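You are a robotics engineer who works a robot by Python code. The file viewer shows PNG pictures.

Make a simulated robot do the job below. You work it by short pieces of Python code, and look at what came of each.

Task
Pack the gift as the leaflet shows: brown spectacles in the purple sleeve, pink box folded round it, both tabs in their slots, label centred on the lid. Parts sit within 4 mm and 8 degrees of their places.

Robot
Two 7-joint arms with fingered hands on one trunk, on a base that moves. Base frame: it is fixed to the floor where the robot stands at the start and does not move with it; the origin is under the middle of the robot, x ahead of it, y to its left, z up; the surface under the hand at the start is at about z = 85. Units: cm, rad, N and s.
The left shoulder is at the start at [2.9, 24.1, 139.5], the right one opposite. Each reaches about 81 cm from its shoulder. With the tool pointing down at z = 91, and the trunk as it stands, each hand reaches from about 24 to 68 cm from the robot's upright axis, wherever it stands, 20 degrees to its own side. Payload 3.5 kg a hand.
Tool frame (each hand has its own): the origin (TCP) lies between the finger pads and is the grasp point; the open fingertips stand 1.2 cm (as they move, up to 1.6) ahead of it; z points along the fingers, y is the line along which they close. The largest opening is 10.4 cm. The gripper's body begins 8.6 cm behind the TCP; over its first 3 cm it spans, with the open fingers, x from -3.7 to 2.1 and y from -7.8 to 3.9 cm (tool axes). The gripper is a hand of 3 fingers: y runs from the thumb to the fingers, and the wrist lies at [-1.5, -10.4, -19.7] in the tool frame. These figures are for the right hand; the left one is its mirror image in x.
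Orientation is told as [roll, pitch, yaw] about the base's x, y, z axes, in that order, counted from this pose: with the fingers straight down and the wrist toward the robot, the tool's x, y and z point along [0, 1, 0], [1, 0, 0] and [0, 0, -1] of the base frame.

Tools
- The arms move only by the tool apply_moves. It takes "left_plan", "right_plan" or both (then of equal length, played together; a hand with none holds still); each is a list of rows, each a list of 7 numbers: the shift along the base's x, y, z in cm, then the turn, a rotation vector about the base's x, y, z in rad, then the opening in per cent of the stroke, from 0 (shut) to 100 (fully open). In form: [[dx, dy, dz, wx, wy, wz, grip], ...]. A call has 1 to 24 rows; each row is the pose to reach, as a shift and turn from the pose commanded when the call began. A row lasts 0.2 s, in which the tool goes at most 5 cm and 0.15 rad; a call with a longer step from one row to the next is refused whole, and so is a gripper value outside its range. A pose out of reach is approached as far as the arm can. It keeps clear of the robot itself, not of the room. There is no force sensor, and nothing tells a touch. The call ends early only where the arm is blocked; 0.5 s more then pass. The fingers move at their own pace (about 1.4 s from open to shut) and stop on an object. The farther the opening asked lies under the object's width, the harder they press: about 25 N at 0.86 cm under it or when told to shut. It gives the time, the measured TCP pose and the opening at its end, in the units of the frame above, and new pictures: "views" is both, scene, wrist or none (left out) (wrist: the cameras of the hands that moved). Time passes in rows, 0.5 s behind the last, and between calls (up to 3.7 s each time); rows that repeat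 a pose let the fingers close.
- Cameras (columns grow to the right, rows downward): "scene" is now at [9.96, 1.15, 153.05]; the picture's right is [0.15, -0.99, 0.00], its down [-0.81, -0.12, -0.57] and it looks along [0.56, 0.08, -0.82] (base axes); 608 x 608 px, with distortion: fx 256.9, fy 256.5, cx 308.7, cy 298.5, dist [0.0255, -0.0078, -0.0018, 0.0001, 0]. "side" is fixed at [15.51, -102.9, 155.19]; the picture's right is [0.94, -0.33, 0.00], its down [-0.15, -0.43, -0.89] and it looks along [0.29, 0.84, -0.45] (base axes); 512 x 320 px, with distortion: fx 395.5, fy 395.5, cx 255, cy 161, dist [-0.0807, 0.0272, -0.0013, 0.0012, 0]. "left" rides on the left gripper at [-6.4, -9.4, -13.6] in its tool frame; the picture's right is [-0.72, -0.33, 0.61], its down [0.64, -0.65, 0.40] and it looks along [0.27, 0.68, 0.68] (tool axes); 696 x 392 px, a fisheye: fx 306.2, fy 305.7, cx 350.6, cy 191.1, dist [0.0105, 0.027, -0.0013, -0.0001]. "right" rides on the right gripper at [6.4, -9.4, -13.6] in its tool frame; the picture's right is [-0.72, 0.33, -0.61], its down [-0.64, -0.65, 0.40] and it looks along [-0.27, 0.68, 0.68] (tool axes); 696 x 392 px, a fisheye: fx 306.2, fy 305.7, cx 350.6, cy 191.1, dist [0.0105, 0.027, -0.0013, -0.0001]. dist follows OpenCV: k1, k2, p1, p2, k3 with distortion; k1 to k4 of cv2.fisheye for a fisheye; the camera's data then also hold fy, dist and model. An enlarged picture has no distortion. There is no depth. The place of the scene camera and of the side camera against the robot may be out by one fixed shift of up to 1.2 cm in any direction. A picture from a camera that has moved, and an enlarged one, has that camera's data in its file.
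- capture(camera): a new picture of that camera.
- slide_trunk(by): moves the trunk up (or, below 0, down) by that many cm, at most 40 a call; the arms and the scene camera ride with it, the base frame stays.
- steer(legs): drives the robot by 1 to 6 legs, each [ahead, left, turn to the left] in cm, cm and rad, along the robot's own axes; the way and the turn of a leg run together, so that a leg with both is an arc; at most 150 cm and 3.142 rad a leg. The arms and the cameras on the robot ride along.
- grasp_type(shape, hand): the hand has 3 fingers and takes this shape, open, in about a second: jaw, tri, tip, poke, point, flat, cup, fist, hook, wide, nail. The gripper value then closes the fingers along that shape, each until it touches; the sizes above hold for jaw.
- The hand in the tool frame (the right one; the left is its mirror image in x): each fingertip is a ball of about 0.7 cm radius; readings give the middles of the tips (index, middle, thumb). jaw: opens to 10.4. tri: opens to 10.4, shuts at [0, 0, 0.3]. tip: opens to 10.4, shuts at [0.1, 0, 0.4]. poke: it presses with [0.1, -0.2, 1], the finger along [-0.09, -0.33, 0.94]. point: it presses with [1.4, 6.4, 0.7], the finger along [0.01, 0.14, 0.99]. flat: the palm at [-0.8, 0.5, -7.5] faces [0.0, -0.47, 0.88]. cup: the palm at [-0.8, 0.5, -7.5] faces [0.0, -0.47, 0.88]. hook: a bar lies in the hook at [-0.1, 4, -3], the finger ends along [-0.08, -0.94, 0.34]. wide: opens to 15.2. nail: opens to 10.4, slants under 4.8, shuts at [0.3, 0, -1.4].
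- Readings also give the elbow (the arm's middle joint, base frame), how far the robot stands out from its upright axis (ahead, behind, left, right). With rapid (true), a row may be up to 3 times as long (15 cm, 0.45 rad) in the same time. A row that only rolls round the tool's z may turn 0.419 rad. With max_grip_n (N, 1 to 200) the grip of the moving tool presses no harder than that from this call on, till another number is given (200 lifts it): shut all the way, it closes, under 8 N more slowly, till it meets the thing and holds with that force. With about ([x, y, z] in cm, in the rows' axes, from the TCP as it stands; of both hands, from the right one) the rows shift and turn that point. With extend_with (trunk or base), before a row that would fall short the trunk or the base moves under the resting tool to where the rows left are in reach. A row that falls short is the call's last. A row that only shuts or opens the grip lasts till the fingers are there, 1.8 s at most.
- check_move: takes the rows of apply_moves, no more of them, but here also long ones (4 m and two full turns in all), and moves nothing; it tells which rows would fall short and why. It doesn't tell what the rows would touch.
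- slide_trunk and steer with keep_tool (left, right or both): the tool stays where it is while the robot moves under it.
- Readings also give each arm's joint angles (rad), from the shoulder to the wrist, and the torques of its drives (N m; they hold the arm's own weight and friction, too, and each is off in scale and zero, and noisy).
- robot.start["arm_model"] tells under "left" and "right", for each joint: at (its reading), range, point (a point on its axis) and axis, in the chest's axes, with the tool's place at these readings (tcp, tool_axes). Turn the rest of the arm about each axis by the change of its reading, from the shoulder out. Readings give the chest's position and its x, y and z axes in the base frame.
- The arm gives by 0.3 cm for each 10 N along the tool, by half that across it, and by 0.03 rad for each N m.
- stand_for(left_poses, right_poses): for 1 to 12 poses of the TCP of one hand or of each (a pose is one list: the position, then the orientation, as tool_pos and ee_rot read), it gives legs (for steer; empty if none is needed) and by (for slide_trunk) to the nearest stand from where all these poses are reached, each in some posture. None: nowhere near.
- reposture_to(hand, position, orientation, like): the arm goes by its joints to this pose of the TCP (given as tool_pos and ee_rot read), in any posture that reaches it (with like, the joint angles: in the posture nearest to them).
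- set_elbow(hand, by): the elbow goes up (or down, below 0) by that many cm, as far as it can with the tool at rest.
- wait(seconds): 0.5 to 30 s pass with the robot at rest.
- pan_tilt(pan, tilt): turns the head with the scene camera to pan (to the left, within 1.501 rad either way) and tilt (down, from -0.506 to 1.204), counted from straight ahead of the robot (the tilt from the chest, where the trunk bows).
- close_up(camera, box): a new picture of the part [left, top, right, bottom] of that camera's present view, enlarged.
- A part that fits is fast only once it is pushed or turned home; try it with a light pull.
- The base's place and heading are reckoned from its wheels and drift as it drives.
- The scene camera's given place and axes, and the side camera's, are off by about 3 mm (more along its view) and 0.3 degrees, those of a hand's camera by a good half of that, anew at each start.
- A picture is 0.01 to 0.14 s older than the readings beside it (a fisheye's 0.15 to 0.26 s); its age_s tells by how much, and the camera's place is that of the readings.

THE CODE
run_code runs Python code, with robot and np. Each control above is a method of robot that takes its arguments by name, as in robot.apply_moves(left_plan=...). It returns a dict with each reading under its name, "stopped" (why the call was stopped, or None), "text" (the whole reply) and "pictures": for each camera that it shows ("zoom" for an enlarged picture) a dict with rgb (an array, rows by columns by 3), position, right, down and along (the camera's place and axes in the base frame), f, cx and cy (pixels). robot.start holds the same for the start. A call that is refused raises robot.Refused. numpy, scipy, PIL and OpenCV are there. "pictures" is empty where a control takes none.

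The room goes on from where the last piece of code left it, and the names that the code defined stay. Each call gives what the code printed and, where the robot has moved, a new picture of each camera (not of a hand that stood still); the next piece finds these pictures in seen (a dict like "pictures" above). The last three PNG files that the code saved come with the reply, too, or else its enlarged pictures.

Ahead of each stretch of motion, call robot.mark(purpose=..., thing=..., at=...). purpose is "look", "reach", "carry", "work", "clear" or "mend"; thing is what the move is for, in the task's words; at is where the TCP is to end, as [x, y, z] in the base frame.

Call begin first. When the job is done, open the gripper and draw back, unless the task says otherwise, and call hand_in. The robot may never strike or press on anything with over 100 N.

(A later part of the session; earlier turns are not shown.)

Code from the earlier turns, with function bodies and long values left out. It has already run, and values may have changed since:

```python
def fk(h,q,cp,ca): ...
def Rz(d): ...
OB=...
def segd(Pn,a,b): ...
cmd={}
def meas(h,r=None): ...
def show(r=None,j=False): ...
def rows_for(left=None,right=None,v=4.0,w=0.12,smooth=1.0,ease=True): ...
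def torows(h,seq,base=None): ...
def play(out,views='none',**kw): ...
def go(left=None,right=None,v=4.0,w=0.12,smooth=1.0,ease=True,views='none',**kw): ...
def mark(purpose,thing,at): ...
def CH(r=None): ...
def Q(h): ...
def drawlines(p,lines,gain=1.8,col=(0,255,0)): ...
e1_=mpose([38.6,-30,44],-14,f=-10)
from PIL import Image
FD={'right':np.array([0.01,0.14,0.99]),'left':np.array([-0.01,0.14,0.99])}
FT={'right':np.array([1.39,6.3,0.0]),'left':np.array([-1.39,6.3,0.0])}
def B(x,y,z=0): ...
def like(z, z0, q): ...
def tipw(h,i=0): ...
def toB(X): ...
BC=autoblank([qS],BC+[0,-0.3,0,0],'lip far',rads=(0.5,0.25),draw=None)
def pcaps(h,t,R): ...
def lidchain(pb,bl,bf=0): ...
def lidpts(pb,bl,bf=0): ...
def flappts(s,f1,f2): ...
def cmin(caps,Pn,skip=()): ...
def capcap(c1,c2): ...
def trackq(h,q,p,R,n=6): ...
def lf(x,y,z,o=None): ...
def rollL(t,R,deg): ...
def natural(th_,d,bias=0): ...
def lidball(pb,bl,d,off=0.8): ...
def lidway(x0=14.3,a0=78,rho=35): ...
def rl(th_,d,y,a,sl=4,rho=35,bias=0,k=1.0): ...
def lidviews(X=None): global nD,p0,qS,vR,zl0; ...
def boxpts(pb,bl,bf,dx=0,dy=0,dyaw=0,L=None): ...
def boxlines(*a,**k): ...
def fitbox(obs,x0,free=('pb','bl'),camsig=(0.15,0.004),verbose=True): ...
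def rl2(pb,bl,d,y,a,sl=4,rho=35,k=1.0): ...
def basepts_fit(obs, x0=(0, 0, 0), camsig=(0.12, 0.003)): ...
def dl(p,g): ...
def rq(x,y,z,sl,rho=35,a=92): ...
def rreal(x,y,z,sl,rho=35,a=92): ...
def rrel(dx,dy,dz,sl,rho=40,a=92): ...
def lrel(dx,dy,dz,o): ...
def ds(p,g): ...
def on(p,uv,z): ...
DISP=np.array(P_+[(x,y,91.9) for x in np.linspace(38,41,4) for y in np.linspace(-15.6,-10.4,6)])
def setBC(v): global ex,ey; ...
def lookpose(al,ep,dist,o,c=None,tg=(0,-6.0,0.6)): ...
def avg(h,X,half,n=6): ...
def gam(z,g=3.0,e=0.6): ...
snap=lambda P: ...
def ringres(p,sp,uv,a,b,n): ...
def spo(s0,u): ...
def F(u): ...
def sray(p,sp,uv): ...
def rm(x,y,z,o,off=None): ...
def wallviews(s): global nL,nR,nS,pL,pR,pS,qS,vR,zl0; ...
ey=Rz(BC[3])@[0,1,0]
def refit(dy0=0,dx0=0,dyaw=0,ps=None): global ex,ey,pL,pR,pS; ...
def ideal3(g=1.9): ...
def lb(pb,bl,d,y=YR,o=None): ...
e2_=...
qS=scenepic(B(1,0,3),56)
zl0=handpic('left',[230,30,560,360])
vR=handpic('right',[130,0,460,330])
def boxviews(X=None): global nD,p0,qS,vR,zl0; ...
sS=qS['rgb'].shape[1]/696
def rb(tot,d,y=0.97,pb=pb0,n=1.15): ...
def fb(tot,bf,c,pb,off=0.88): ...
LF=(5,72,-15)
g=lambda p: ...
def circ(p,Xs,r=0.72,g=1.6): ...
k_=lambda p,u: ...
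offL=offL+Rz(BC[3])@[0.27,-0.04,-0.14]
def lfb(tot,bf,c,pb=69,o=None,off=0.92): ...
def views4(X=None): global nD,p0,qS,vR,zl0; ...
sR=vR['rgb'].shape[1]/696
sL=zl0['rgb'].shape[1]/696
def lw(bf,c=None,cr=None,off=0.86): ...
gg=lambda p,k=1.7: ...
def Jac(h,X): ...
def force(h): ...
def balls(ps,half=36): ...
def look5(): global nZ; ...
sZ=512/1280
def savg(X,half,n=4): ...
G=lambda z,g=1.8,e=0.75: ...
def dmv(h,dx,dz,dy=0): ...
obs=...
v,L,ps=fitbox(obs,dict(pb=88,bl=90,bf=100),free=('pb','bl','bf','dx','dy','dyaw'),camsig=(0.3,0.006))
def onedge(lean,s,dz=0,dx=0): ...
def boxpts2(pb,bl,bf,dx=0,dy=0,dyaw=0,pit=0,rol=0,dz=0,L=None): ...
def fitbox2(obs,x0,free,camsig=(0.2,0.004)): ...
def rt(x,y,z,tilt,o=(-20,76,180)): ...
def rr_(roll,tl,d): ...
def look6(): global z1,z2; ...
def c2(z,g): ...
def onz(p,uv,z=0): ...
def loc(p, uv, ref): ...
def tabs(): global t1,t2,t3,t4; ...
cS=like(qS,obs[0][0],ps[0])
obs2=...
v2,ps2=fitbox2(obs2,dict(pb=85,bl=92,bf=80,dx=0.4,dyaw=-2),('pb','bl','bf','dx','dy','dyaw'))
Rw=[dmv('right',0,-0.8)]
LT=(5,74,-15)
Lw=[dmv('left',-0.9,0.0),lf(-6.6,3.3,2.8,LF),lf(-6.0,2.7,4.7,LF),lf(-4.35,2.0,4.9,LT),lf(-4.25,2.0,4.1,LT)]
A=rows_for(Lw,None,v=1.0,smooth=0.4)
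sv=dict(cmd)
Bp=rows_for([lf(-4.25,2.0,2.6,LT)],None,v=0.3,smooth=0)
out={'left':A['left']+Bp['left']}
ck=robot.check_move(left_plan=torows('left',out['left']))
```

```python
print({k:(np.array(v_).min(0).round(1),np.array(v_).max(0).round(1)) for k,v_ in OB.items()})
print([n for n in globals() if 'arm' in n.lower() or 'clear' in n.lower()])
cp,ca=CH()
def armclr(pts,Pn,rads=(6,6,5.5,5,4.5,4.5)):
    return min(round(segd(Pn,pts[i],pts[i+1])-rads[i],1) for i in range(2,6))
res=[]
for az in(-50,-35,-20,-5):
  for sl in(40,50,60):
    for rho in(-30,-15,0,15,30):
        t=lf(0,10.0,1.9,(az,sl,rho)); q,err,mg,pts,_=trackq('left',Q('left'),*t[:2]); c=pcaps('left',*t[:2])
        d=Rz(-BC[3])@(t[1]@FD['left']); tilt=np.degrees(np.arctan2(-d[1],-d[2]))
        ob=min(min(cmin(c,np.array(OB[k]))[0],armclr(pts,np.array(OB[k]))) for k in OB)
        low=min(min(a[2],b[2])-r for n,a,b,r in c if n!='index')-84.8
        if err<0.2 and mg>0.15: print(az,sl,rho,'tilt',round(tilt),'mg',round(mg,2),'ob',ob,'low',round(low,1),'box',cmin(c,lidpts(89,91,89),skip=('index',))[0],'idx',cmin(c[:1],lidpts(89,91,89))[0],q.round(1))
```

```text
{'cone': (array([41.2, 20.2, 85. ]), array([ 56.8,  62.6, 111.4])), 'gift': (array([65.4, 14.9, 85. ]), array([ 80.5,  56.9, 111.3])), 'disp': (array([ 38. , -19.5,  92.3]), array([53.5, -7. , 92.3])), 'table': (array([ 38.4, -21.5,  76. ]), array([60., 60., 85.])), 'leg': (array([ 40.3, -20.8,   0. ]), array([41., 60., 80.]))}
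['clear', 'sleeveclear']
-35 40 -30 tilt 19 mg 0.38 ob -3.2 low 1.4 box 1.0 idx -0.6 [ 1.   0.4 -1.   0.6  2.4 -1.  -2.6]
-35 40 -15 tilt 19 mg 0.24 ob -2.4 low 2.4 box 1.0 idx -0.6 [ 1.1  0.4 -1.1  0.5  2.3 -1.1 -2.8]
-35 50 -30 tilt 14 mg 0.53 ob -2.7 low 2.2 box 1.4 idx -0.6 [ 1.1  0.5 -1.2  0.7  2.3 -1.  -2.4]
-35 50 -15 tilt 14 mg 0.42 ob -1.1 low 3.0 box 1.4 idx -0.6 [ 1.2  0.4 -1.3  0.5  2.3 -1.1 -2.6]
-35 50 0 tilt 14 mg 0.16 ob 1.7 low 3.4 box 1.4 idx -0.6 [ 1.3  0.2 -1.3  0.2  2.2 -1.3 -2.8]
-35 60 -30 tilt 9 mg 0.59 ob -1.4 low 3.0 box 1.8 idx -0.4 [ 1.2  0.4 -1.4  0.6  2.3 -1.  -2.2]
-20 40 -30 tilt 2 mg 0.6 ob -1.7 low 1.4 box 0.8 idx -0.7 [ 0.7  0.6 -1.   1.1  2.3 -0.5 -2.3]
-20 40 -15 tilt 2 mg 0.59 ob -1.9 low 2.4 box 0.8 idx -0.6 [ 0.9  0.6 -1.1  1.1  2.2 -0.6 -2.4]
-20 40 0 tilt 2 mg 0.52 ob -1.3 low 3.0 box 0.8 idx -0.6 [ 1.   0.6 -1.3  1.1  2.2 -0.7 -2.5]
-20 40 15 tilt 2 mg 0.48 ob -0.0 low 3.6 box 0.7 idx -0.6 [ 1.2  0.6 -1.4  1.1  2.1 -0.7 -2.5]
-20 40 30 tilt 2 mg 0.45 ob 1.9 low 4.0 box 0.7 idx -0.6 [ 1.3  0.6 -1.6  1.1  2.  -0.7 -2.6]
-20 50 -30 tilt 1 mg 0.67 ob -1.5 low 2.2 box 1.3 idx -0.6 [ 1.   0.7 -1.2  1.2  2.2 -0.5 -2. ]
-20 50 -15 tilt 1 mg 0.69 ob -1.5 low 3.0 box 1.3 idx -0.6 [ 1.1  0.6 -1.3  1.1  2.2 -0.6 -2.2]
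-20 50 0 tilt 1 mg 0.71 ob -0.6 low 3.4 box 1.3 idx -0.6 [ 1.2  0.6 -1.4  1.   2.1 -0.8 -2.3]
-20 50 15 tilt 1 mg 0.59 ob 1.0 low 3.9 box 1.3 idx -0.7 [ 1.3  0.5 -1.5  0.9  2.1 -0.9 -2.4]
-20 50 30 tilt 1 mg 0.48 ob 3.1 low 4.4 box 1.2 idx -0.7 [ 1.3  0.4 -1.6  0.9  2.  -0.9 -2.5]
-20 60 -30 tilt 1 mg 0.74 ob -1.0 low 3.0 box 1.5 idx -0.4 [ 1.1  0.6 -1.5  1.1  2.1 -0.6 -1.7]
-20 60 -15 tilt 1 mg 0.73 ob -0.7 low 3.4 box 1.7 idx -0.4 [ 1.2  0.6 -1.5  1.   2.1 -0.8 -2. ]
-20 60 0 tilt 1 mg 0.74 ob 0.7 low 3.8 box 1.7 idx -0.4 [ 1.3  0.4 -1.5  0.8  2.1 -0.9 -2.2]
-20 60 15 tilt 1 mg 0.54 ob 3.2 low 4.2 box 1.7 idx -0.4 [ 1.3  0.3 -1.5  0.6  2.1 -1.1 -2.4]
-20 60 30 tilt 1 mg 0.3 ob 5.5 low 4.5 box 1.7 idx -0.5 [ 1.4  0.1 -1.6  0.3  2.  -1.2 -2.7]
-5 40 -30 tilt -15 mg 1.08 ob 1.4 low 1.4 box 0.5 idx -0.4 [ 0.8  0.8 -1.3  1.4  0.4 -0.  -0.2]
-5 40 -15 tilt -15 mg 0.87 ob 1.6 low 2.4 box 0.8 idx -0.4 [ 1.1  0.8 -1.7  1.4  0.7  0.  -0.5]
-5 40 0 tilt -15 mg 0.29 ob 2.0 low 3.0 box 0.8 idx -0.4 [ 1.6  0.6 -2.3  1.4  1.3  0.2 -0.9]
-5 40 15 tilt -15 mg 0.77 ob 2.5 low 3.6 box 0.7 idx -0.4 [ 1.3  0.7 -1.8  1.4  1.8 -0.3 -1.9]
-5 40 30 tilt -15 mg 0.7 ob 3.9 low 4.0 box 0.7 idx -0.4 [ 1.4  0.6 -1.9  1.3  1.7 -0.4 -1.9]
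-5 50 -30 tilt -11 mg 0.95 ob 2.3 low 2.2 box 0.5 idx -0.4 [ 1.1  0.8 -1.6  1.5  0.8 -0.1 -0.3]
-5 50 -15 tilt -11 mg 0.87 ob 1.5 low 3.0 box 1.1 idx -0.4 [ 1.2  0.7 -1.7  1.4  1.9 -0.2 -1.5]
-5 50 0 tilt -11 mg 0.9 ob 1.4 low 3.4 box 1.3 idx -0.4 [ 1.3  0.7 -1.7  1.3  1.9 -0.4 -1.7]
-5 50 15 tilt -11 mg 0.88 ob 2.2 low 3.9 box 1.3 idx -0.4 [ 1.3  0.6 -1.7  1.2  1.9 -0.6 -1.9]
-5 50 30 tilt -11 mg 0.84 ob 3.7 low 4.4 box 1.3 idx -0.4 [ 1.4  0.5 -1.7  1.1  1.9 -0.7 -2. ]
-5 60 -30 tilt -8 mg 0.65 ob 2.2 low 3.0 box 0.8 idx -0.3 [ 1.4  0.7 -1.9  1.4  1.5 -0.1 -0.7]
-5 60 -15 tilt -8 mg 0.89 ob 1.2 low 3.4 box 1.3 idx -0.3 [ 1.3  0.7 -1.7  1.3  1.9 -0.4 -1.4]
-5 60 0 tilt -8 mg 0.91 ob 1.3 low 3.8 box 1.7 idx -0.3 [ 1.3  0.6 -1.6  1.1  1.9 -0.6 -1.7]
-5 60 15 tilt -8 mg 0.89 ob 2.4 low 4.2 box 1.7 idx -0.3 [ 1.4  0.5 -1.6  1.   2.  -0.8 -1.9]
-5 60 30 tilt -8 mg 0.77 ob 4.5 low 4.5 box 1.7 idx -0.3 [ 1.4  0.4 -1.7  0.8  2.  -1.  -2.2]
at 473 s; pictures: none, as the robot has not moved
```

```python
RW=(-10,74,180)
pc,Rc=cmd['right']
Rw=[dmv('right',0,2.0),rt(2.0,-5.0,6.0,16,(-20,70,180)),rm(0.5,-12.4,5.0,RW),rm(0,-12.9,1.5,RW)]
out=rows_for(None,Rw,v=2.2,w=0.1,smooth=0.6)
SW=np.vstack([flappts(-1,68,108),lidpts(88,92,88)])
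k=[(float(cmin(pcaps('right',p,R),SW)[0]),float(cmin(pcaps('right',p,R),DISP)[0]),float(capcap(pcaps('right',p,R),pcaps('left',*meas('left')))[0])) for p,R,_ in out['right']]; print(k)
ck=robot.check_move(right_plan=torows('right',out['right'])); print(ck['text'][:100])
n=len(out['right']); pl,Rl=cmd['left']; s_=np.clip((np.arange(1,n+1)-3)/(n-3),0,1)
out['left']=[(pl+np.array([0,0,1.75*s]),Rl,100) for s in s_]
if ck['text'].startswith('every row') and min(min(x) for x in k[2:])>0.4:
    mark('reach','right side wall of the pink box',Rw[-1][0]); play(out); show(); look5(); print(toB(tipw('left')),force('left'))
```

```text
[(0.2, 3.3, 4.2), (1.1, 3.9, 4.2), (1.6, 5.4, 4.7), (1.8, 7.0, 5.2), (1.9, 8.0, 5.9), (2.0, 8.2, 6.9), (1.9, 8.6, 8.0), (1.7, 8.6, 9.2), (1.4, 8.2, 10.6), (1.5, 7.9, 11.9), (1.3, 7.4, 12.6), (1.3, 7.0, 12.7), (1.5, 6.8, 12.8)]
every row is in reach
right fingertips at the last pose, as now bent (base frame): [[55.5, -33.5, 86
t 476.2 stopped None base [ 10.6  -22.55] 7.9 chest z 126.69
  left [59.74 -2.69 90.2 ] [-68.64  -3.72  16.21] w 0.0 err [ 0.07  0.13 -0.01] 0.005 elb [ 34.5   22.73 121.46]
  right [ 59.9  -30.7   87.79] [ 77.87  -7.79 -16.62] w 9.61 err [-0.15  0.14  0.1 ] 0.003 elb [ 42.56 -61.53 116.21]
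[-4.2   1.86  4.43] [ -0.15 -13.05   1.59] [-0.4  0.1  1. ] [-0.4 -0.1 -0.8] [-1.37, 6.23, 0.02] [1.37, 6.31, 0.0]
[-4.2   1.86  4.43] [-0.4  0.1  1. ]
at 476 s; pictures: scene, right, left, side, a.png, c.png, b.png
```

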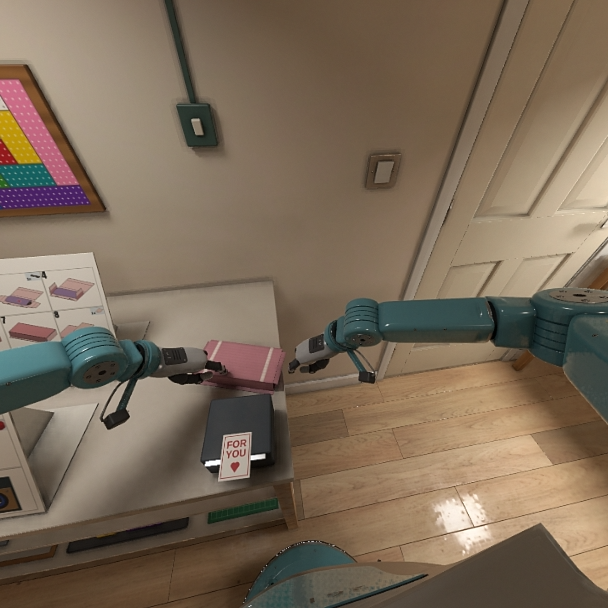

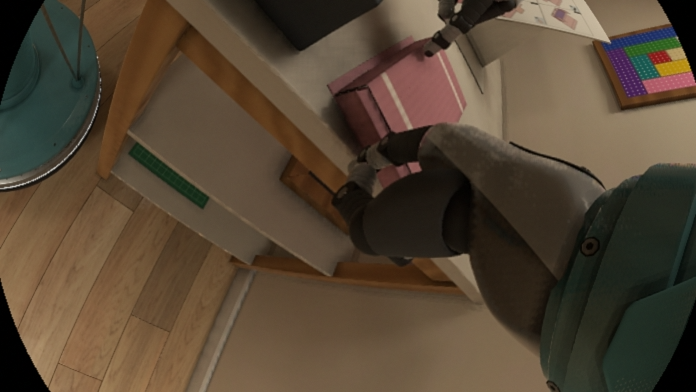

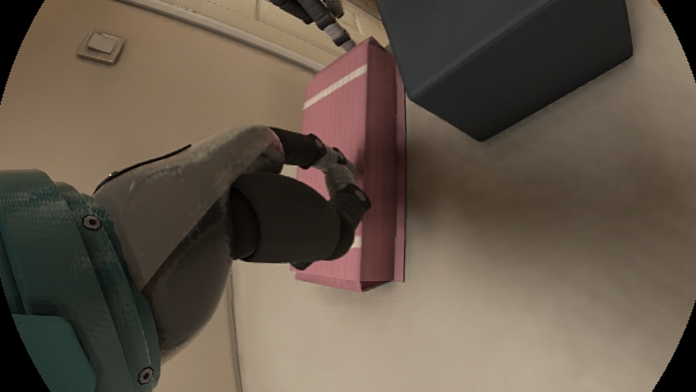

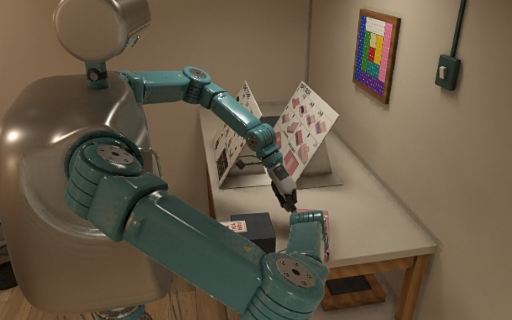

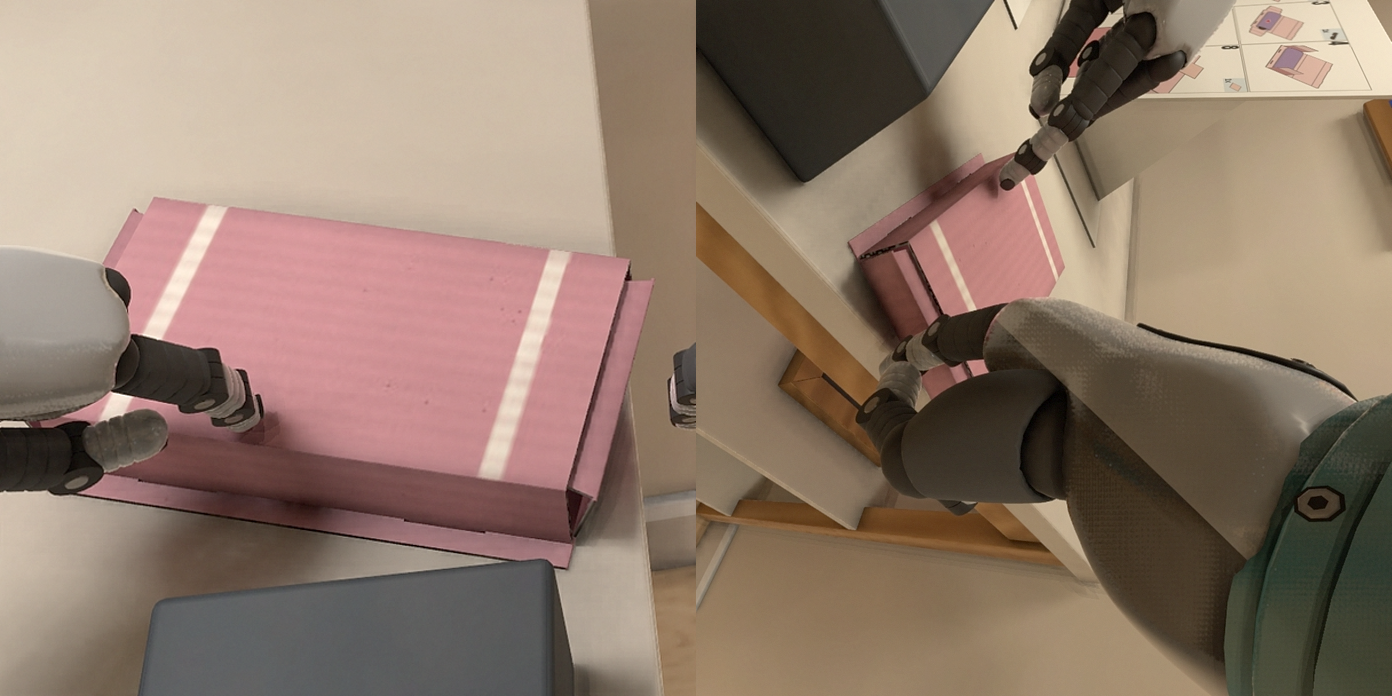

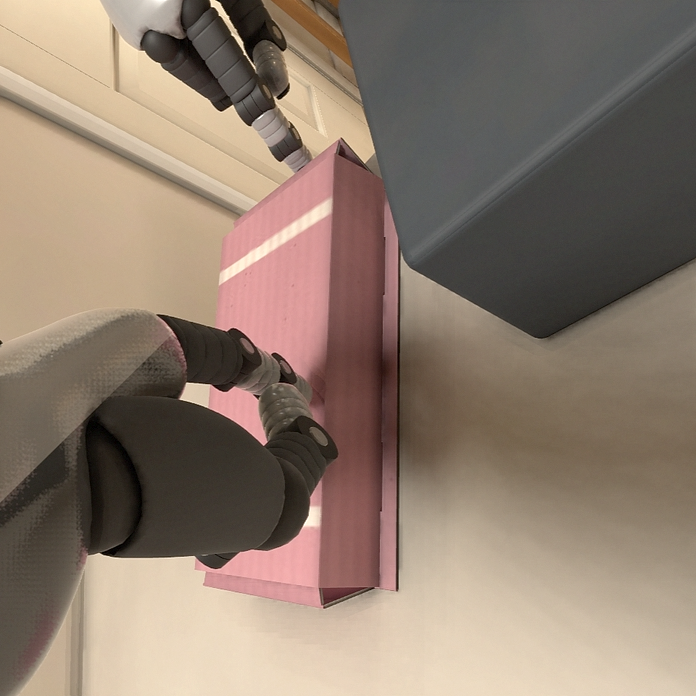

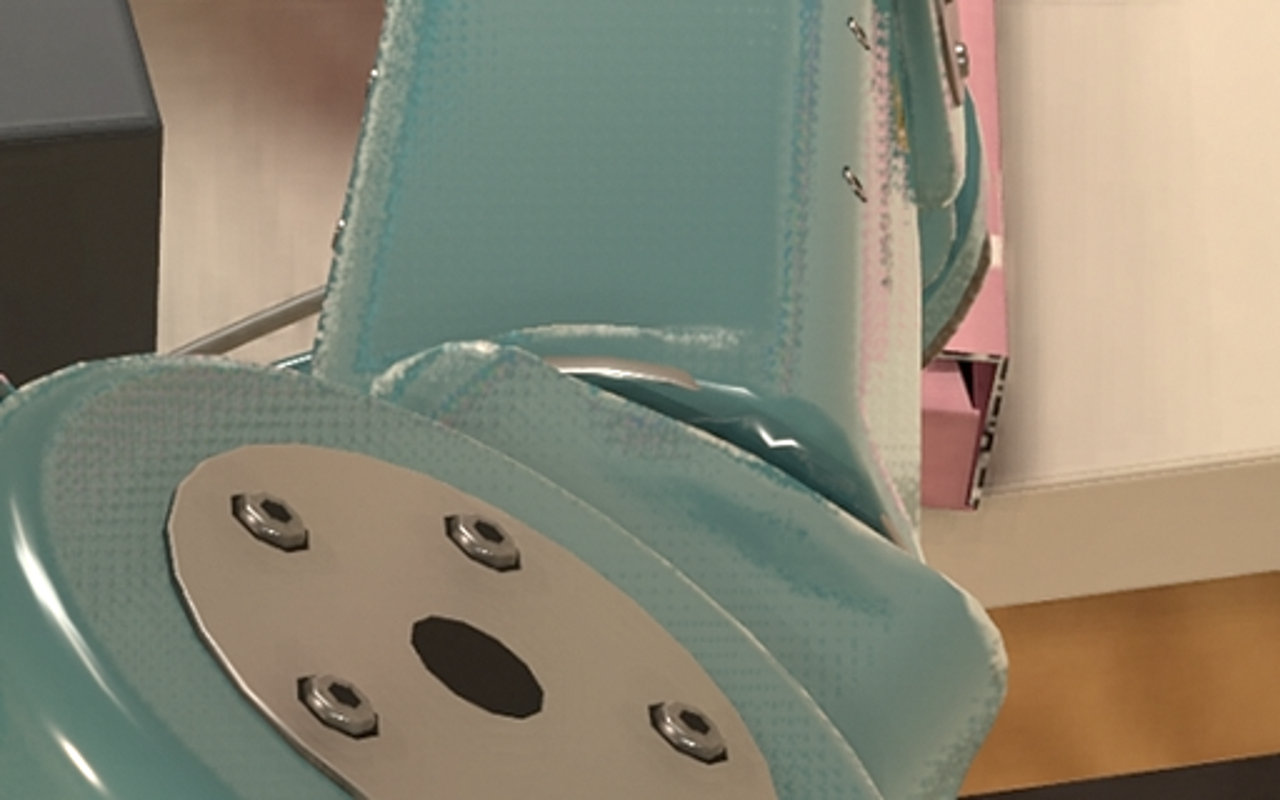

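```python
cS=like(qS,obs[0][0],ps[0]); cZ=like(nZ,obs[2][0],ps[2])
obs2=[(cS,{'lL':(154,197),'lR':(629,260),'fR':(567,490),'eR':(569,543),'lipR':(567,567)},sS),(vR,{'lL':(369,265),'fR':(211,243),'lipR':(152,243),'lipL':(285,153)},sR),(cZ,{'bR':(974,508),'lR':(1003,357)},sZ),(zl0,{'lipL':(398,590),'fL':(320,587),'eL':(379,587),'fR':(339,139),'lL':(196,569)},sL)]
v2,ps2=fitbox2(obs2,dict(pb=86,bl=95,bf=86),('pb','bl','bf','dx','dy','dyaw'))
print(lidchain(v2['pb'],v2['bl'],v2['bf'])); setBC(v2)
t1=avg('left',B(-4.86,5,0.2),30); t2=avg('left',B(-4.6,9.9,1.6),40); t3=avg('right',B(-4.6,-9.8,1.6),30); t4=savg(B(-4.86,-7.5,1.2),10); t5=avg('right',tipw('left'),20); t6=savg(B(4.6,-9.8,2.6),8)
Image.fromarray(np.hstack([G(t1,2.6),G(t2,2.4)])).save('a.png'); Image.fromarray(np.hstack([G(t3,2.8),G(t4,2.0)])).save('b.png'); Image.fromarray(np.hstack([G(t5,2.2),G(t6,1.8)])).save('c.png')
```

```text
{'pb': 87.13, 'bl': 92.88, 'bf': 82.87, 'dx': -0.22, 'dy': -0.07, 'dyaw': -0.05} res cm [-0.07  0.01  0.06  0.05 -0.03  0.01  0.08 -0.03 -0.03 -0.04 -0.01  0.07  0.02 -0.07  0.   -0.01 -0.02 -0.    0.03 -0.03 -0.03  0.03  0.04 -0.04
 -0.01  0.02  0.07  0.   -0.05  0.08 -0.05 -0.05]
[[ 4.8  -0.09]
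 [ 4.96  3.11]
 [-4.69  3.1 ]
 [-5.06  0.13]]
BC [ 63.94 -12.02  84.96 -18.4 ]
at 476 s; pictures: a.png, b.png, c.png
```

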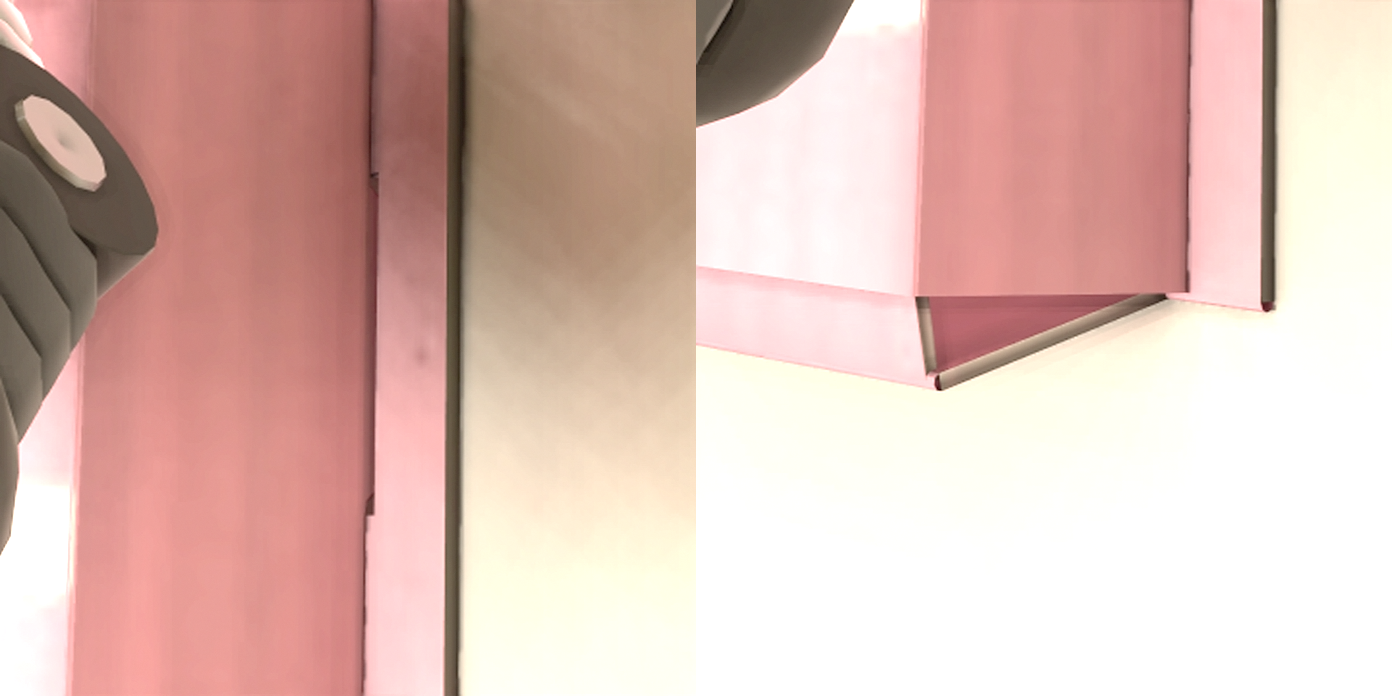

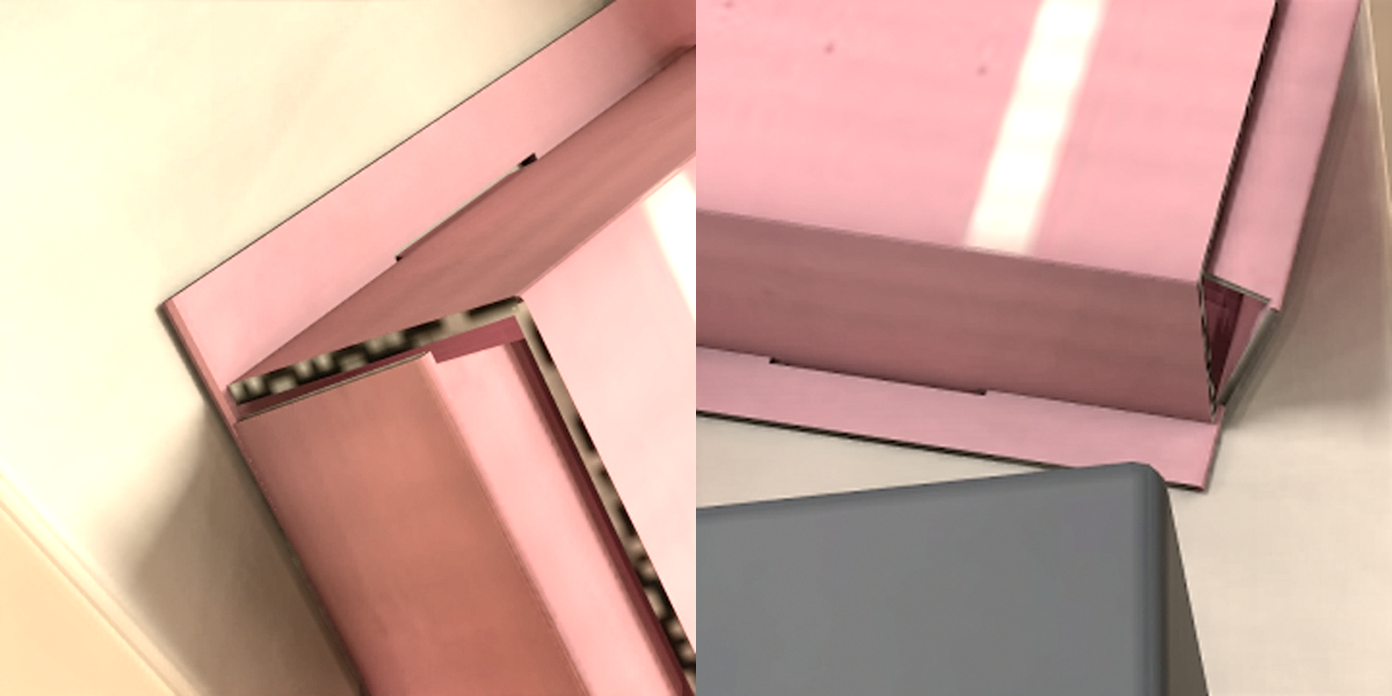

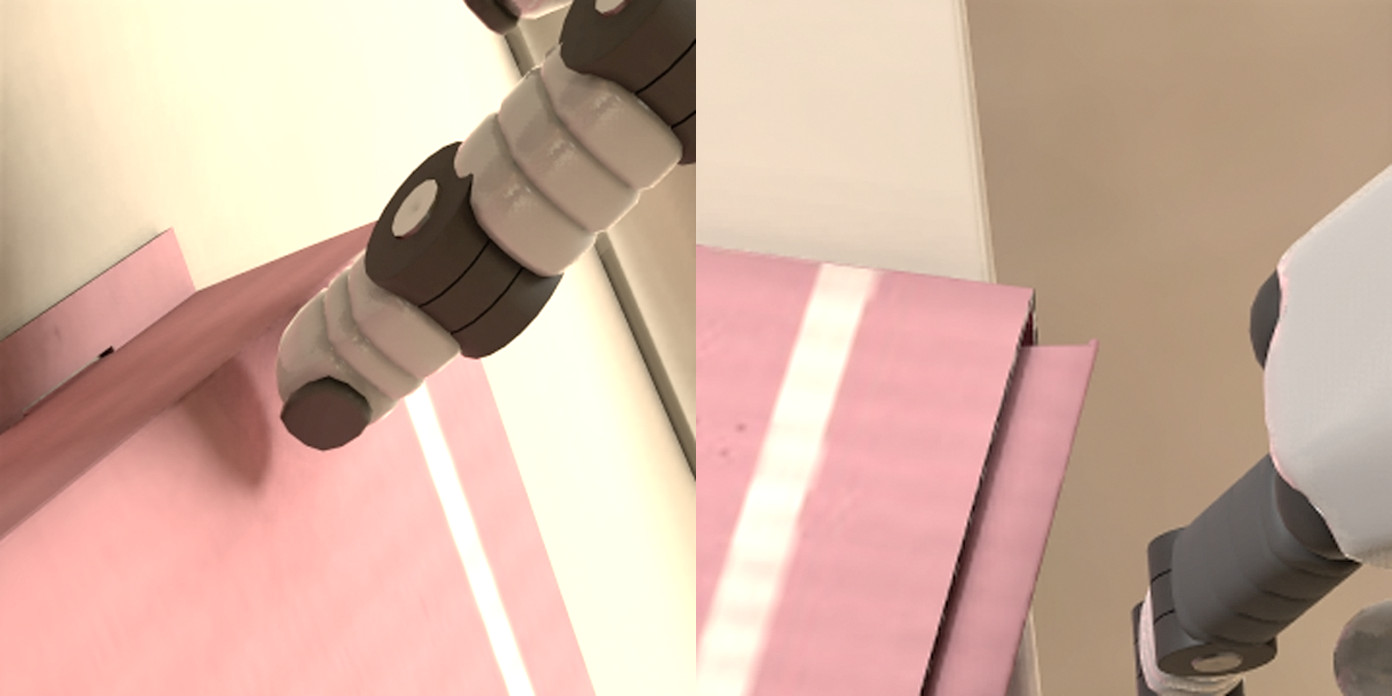

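```python
LW2=(-18,60,15)
Lw=[lf(-3.6,4.0,5.4,(2,72,-12)),lf(0.0,11.6,5.2,(-14,62,10)),lf(0.5,12.7,3.6,LW2),lf(0.5,12.4,1.4,LW2)]
Rw=[rm(0.2,-12.5,1.4,RW)]
out=rows_for(Lw,Rw,v=2.0,w=0.1,smooth=0.6)
SW=np.vstack([flappts(1,70,108),lidpts(87,93,87)]); cp,ca=CH(); ql=Q('left'); ok=True
for p,R,_ in out['left']:
    c=pcaps('left',p,R); ql,err,mg,pts,_=trackq('left',ql,p,R); ob=min(min(cmin(c,np.array(OB[k]))[0],armclr(pts,np.array(OB[k]))) for k in OB)
    print(toB(p+R@FT['left']-offL).round(1),cmin(c,SW)[0],ob,round(mg,2),ql.round(2),pts[3].round(1)); ok&=ob>1
ck=robot.check_move(left_plan=torows('left',out['left']),right_plan=torows('right',out['right'])); print(ck['text'][:200],ok)
```

```text
[-3.9  2.5  4.6] 0.8 4.0 0.69 [ 1.49  0.69 -1.88  1.66  1.33 -0.54 -0.4 ] [ 34.6  22.7 121.6]
[-3.7  3.5  5.1] 1.3 4.6 0.69 [ 1.5   0.7  -1.87  1.62  1.45 -0.54 -0.57] [ 34.6  22.8 121.9]
[-3.2  4.6  5.4] 1.6 5.2 0.73 [ 1.49  0.7  -1.84  1.55  1.6  -0.56 -0.83] [ 34.6  22.7 121.7]
[-2.7  5.6  5.4] 1.6 5.1 0.78 [ 1.46  0.68 -1.79  1.47  1.72 -0.61 -1.07] [ 34.8  22.4 121.1]
[-2.2  6.6  5.4] 1.6 4.0 0.84 [ 1.43  0.66 -1.73  1.38  1.82 -0.67 -1.29] [ 35.2  21.8 120.5]
[-1.7  7.7  5.4] 1.6 3.0 0.89 [ 1.41  0.63 -1.67  1.28  1.89 -0.74 -1.49] [ 35.6  21.1 119.9]
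[-1.2  8.8  5.3] 1.6 2.2 0.92 [ 1.39  0.59 -1.63  1.16  1.95 -0.82 -1.68] [ 36.2  20.1 119.5]
[-0.7 10.   5.3] 1.5 1.6 0.87 [ 1.38  0.54 -1.58  1.04  1.99 -0.9  -1.87] [ 37.   18.9 119.1]
[-0.2 11.2  5.1] 1.5 1.3 0.84 [ 1.37  0.48 -1.55  0.89  2.03 -0.99 -2.05] [ 37.9  17.3 118.8]
[ 0.2 12.   4.4] 1.3 1.4 0.69 [ 1.36  0.41 -1.52  0.72  2.05 -1.06 -2.23] [ 38.9  15.3 118.4]
[ 0.4 12.5  3.2] 0.7 1.8 0.51 [ 1.35  0.32 -1.5   0.55  2.07 -1.12 -2.39] [ 39.7  12.9 117.8]
[ 0.5 12.5  2. ] 0.5 2.2 0.4 [ 1.33  0.27 -1.49  0.44  2.08 -1.14 -2.47] [ 40.1  11.3 117.3]
[ 0.5 12.4  1.4] 0.4 2.6 0.34 [ 1.32  0.24 -1.48  0.38  2.09 -1.15 -2.51] [ 40.3  10.4 117. ]
every row is in reach
left fingertips at the last pose, as now bent (base frame): [[67.3, -11.2, 86.5], [69.7, -6.6, 94.2], [67.5, -8.3, 89.4]]
right fingertips at the last pose, as now bent (base fra True
at 476 s; pictures: scene, side
```

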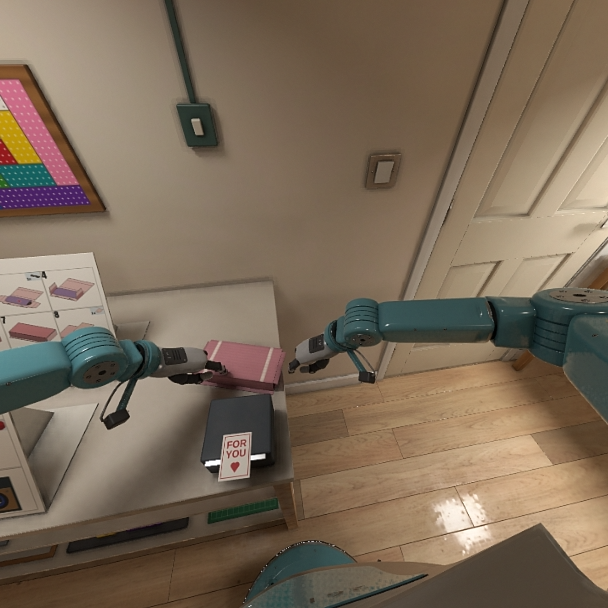

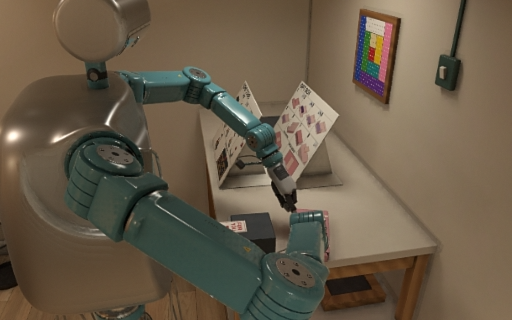

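```python
cp,ca=CH()
def evalL(x,y,z,o):
    t=lf(x,y,z,o); q,err,mg,pts,_=trackq('left',Q('left'),*t[:2],n=10); c=pcaps('left',*t[:2]); d=Rz(-BC[3])@(t[1]@FD['left'])
    return round(np.degrees(np.arctan2(-d[1],-d[2]))),round(mg,2),round(err,2),{k:(cmin(c,np.array(OB[k]))[0].item(),cmin(c,np.array(OB[k]))[1],float(armclr(pts,np.array(OB[k])))) for k in('cone','gift')},q.round(2),pts[3].round(0)
for o in((-18,60,15),(-18,60,25),(-18,68,10),(-18,68,20),(-12,68,10),(-12,64,20),(-18,52,28)):
    for P_ in((-1.6,11.3,5.1),(-1.6,12.4,1.4)): print(o,P_,*evalL(*P_,o))
```

```text
(-18, 60, 15) (-1.6, 11.3, 5.1) 0 0.78 0.0 {'cone': (6.1, 'cam', 1.4), 'gift': (8.2, 'th3', 8.0)} [ 1.39  0.49 -1.57  0.9   2.05 -1.03 -2.23] [ 38.  18. 119.]
(-18, 60, 15) (-1.6, 12.4, 1.4) 0 0.64 0.0 {'cone': (7.1, 'wrist', 0.4), 'gift': (6.3, 'th3', 5.6)} [ 1.32  0.42 -1.54  0.72  2.08 -1.05 -2.37] [ 38.  16. 117.]
(-18, 60, 25) (-1.6, 11.3, 5.1) 0 0.65 0.0 {'cone': (7.6, 'cam', 3.3), 'gift': (8.7, 'th3', 8.3)} [ 1.43  0.42 -1.6   0.83  2.03 -1.11 -2.35] [ 39.  16. 120.]
(-18, 60, 25) (-1.6, 12.4, 1.4) 0 0.51 0.0 {'cone': (9.0, 'wrist', 2.2), 'gift': (6.7, 'cam', 5.9)} [ 1.35  0.34 -1.58  0.63  2.05 -1.12 -2.49] [ 40.  13. 118.]
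(-18, 68, 10) (-1.6, 11.3, 5.1) 0 0.63 0.0 {'cone': (6.5, 'cam', 2.4), 'gift': (7.9, 'th3', 6.7)} [ 1.4   0.37 -1.58  0.67  2.09 -1.17 -2.18] [ 40.  14. 119.]
(-18, 68, 10) (-1.6, 12.4, 1.4) 0 0.25 0.0 {'cone': (8.2, 'cam', 2.7), 'gift': (5.7, 'wrist', 4.3)} [ 1.34  0.2  -1.54  0.29  2.12 -1.24 -2.4 ] [ 41.   9. 117.]
(-18, 68, 20) (-1.6, 11.3, 5.1) 0 0.43 0.0 {'cone': (8.2, 'cam', 4.9), 'gift': (8.1, 'wrist', 6.9)} [ 1.43  0.24 -1.6   0.47  2.07 -1.29 -2.37] [ 41.  11. 120.]
(-18, 68, 20) (-1.6, 12.4, 1.4) 0 0.08 1.14 {'cone': (10.0, 'cam', 5.3), 'gift': (5.7, 'wrist', 5.3)} [ 1.36  0.09 -1.57  0.11  2.1  -1.33 -2.58] [ 41.   6. 118.]
(-12, 68, 10) (-1.6, 11.3, 5.1) -3 0.8 0.0 {'cone': (5.3, 'cam', 1.8), 'gift': (8.1, 'th3', 7.5)} [ 1.41  0.45 -1.6   0.84  2.06 -1.07 -2.01] [ 39.  17. 120.]
(-12, 68, 10) (-1.6, 12.4, 1.4) -3 0.6 0.0 {'cone': (6.8, 'cam', 0.9), 'gift': (6.2, 'th3', 5.1)} [ 1.33  0.37 -1.57  0.63  2.08 -1.08 -2.15] [ 39.  14. 117.]
(-12, 64, 20) (-1.6, 11.3, 5.1) -3 0.82 0.0 {'cone': (6.2, 'cam', 2.8), 'gift': (8.5, 'th3', 8.2)} [ 1.43  0.44 -1.62  0.86  2.03 -1.07 -2.14] [ 39.  16. 120.]
(-12, 64, 20) (-1.6, 12.4, 1.4) -3 0.63 0.0 {'cone': (7.8, 'cam', 1.7), 'gift': (6.7, 'th3', 5.8)} [ 1.35  0.37 -1.59  0.67  2.05 -1.08 -2.28] [ 39.  14. 118.]
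(-18, 52, 28) (-1.6, 11.3, 5.1) 0 0.64 0.0 {'cone': (6.7, 'cam', 2.3), 'gift': (9.0, 'th3', 9.7)} [ 1.41  0.54 -1.61  1.06  1.98 -0.95 -2.36] [ 37.  19. 120.]
(-18, 52, 28) (-1.6, 12.4, 1.4) 0 0.52 0.0 {'cone': (6.9, 'wrist', 0.9), 'gift': (7.1, 'th3', 7.3)} [ 1.33  0.49 -1.58  0.92  2.01 -0.94 -2.48] [ 37.  18. 118.]
at 476 s; pictures: none, as the robot has not moved
```

```python
LW2=(-18,60,27)
Lw=[lf(-3.9,3.6,5.3,(2,72,-9)),lf(-2.6,8.0,5.2,(-9,66,13)),lf(-1.3,11.9,4.7,LW2)]
Rw=[rm(-1.3,-12.5,1.4,RW)]
out=rows_for(Lw,Rw,v=2.0,w=0.1,smooth=0.6)
ck=robot.check_move(left_plan=torows('left',out['left']),right_plan=torows('right',out['right'])); print(ck['text'][:60])
def realclr(h='left'):
    global cp,ca
    cp,ca=CH(); t0,R0_,_,_=fk(h,Q(h),cp,ca); q,err,mg,pts,_=trackq(h,Q(h),t0,R0_,n=1); c=pcaps(h,*meas(h))
    print({k:(cmin(c,np.array(OB[k]))[0].item(),float(armclr(pts,np.array(OB[k])))) for k in('cone','gift')},round(mg,2),q.round(2))
if ck['text'].startswith('every row'):
    mark('reach','left side wall of the pink box',Lw[-1][0]); play(out); show(); realclr(); print(evalL(-1.3,12.4,1.4,LW2))
```

```text
every row is in reach
left fingertips at the last pose, as n
t 479.5 stopped None base [ 10.6  -22.55] 7.9 chest z 126.67
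  left [70.83  3.28 92.69] [-127.88  -20.4    28.93] w 0.0 err [-0.04  0.21  0.11] 0.003 elb [ 39.64  14.88 119.53]
  right [ 58.76 -29.82  87.7 ] [ 77.87  -7.79 -16.62] w 9.61 err [0.06 0.23 0.11] 0.003 elb [ 42.17 -61.65 115.51]
{'cone': (8.1, 3.2), 'gift': (8.0, 7.6)} 0.59 [ 1.4   0.38 -1.54  0.75  1.98 -1.16 -2.41]
(0, np.float64(0.48), np.float64(0.0), {'cone': (9.7, 'wrist', 2.9), 'gift': (6.3, 'cam', 5.9)}, array([ 1.35,  0.3 , -1.53,  0.57,  1.99, -1.16, -2.53]), array([ 40.,  12., 118.]))
at 479 s; pictures: scene, right, left, side
```

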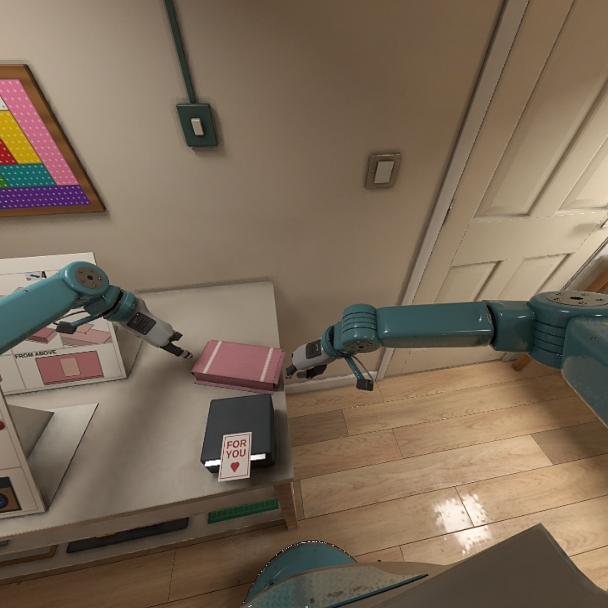

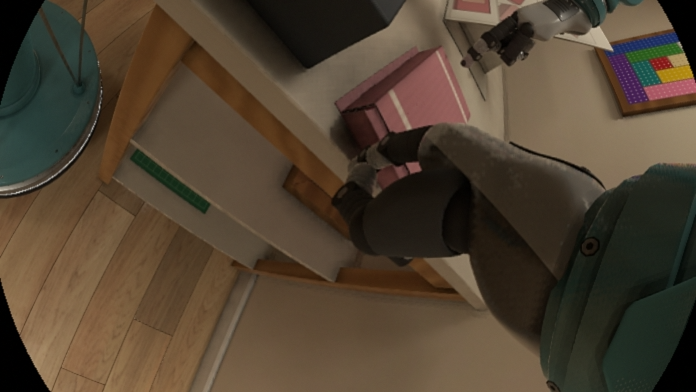

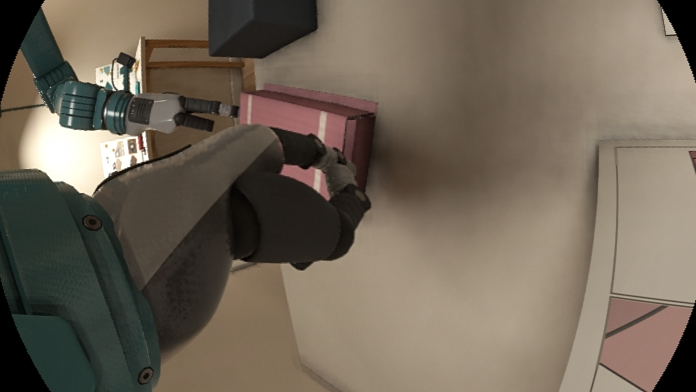

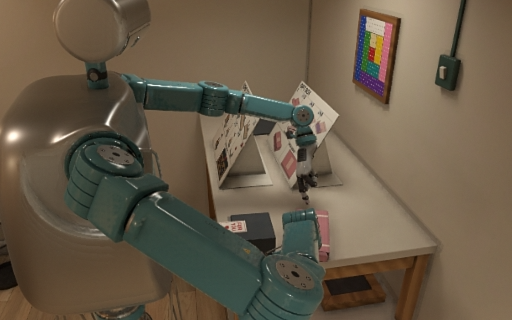

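```python
S0,S1=obs2[0][0],ps2[0]
def Scorr(z): return like(like(z,obs[0][0],ps[0]),S0,S1)
XL=tipw('left'); XR=tipw('right')
za=Scorr(savg(XL,14)); zb=like(avg('right',XL,22),obs2[1][0],ps2[1]); zc=Scorr(savg(XR,14)); zd=avg('left',XL-1.5*ey-[0,0,2],70)
bl_=boxlines(87,93,87)
def c3(z,X,g=1.5):
    q=dict(z); q['rgb']=drawlines(z,bl_,g); return circ(q,[X],g=1.0)
Image.fromarray(np.hstack([c3(za,XL),c3(zb,XL,2)])).save('a.png'); Image.fromarray(np.hstack([c3(zc,XR),c3(zd,XL,2)])).save('b.png')
print(toB(XL),toB(XR))
```

```text
[-1.28 11.81  4.92] [ -1.28 -12.5    1.5 ]
at 479 s; pictures: a.png, b.png
```

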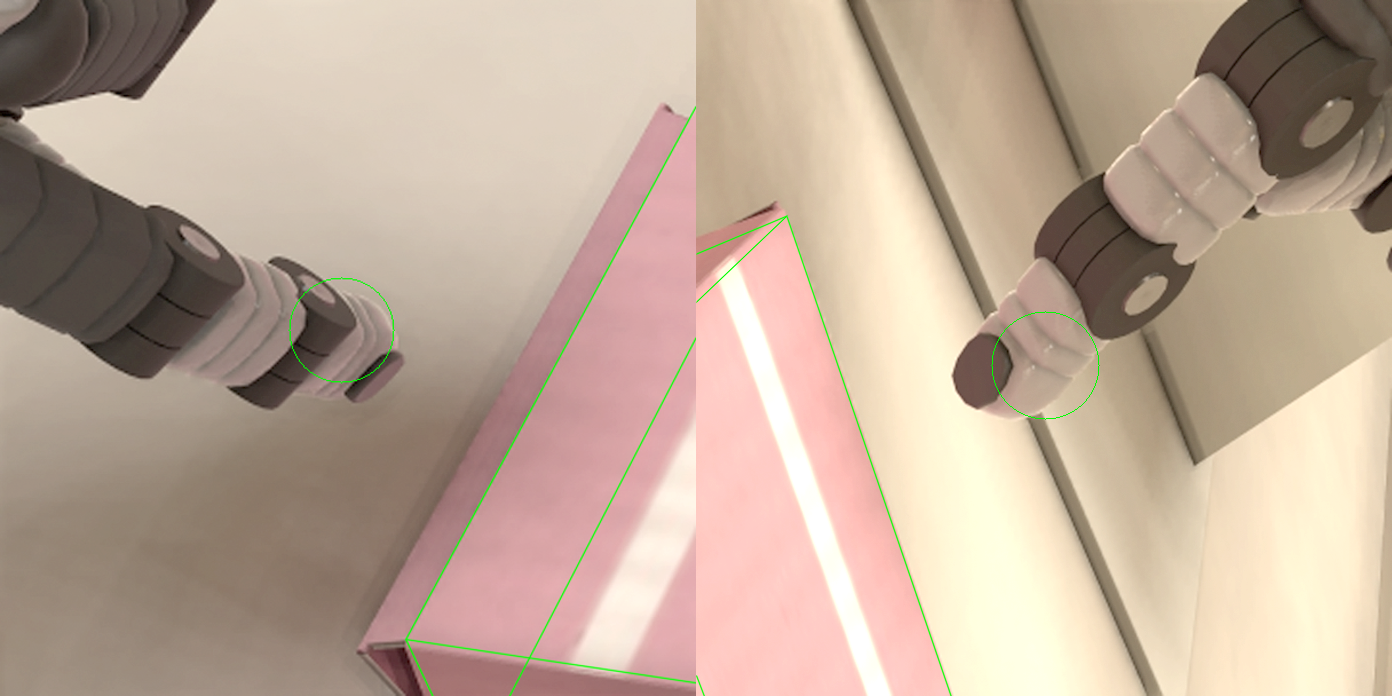

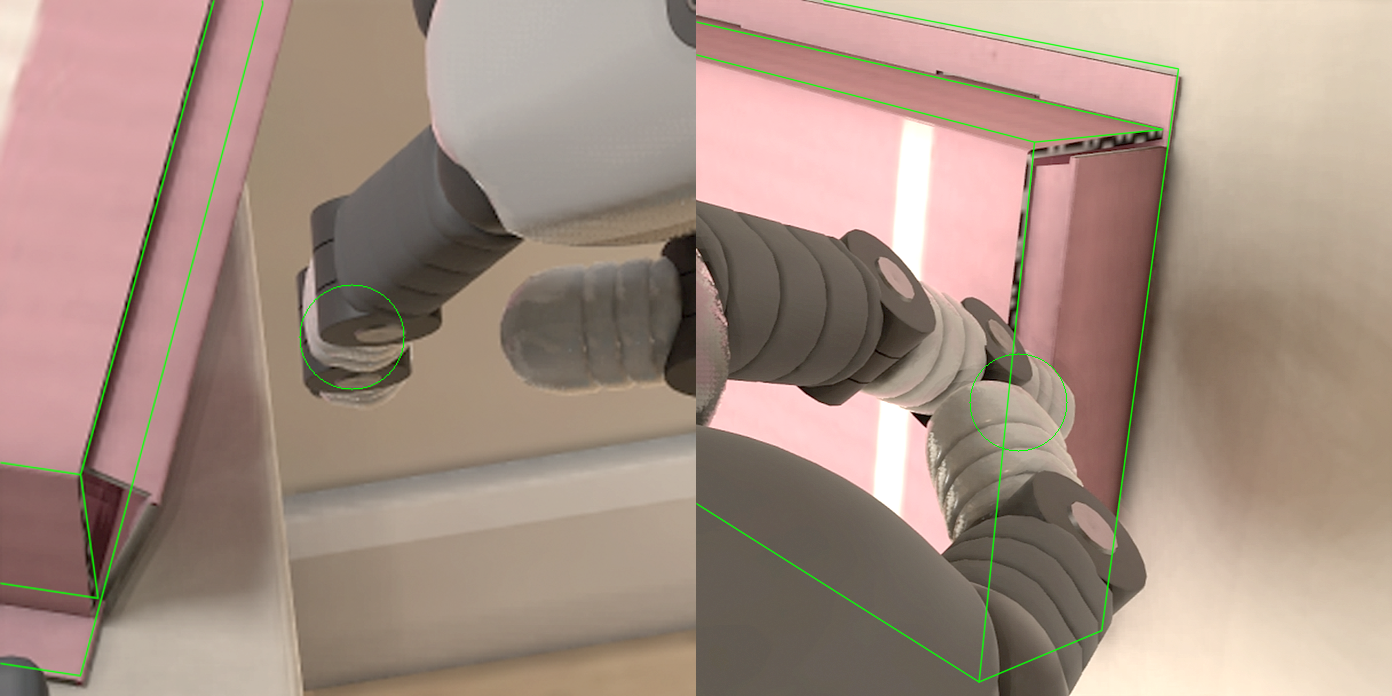

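```python
A=rows_for([lf(-1.2,12.45,3.6,LW2),lf(-1.0,12.3,1.55,LW2)],[rm(-1.4,-12.1,1.4,RW)],v=1.3,smooth=0.5)
sv=dict(cmd); cmd['left']=A['left'][-1][:2]; cmd['right']=A['right'][-1][:2]
Lt=lf(-1.0,10.4,1.5,LW2); Rt=rm(-1.4,-10.2,1.4,RW); Bp=rows_for([Lt],[Rt],v=0.22,smooth=0); cmd.update(sv)
out={h:A[h]+Bp[h] for h in A}
ck=robot.check_move(left_plan=torows('left',out['left']),right_plan=torows('right',out['right'])); print(ck['text'][:60])
def ends():
    global e1_,e2_,e3_,e4_
    e1_=savg(B(-3,9.9,2),12); e2_=savg(B(-3,-9.9,2),12); e3_=avg('left',B(-3.5,9.7,1.6),60); e4_=avg('right',B(-3.5,-9.7,1.6),60)
    Image.fromarray(np.hstack([G(e1_,1.8),G(e2_,1.8)])).save('a.png'); Image.fromarray(np.hstack([G(e3_,2.6),G(e4_,2.6)])).save('b.png')
if ck['text'].startswith('every row'):
    mark('work','side walls of the pink box',Lt[0]); play(out); show(); realclr(); ends(); print(toB(tipw('left')),toB(tipw('right')))
```

```text
every row is in reach
left fingertips at the last pose, as n
t 483.2 stopped None base [ 10.6  -22.55] 7.9 chest z 126.72
  left [70.57  2.   89.59] [-128.05  -20.63   28.88] w 9.59 err [-0.11  0.45  0.21] 0.007 elb [ 39.35  13.34 118.1 ]
  right [ 59.26 -27.89  87.58] [ 77.81  -7.68 -16.67] w 9.61 err [-0.07 -0.06 -0.01] 0.002 elb [ 43.45 -59.74 115.64]
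{'cone': (9.8, 3.6), 'gift': (6.9, 7.3)} 0.55 [ 1.36  0.33 -1.59  0.69  2.01 -1.1  -2.45]
[-0.93 10.8   1.88] [ -1.4  -10.68   1.35]
at 483 s; pictures: scene, right, left, side, a.png, b.png
```

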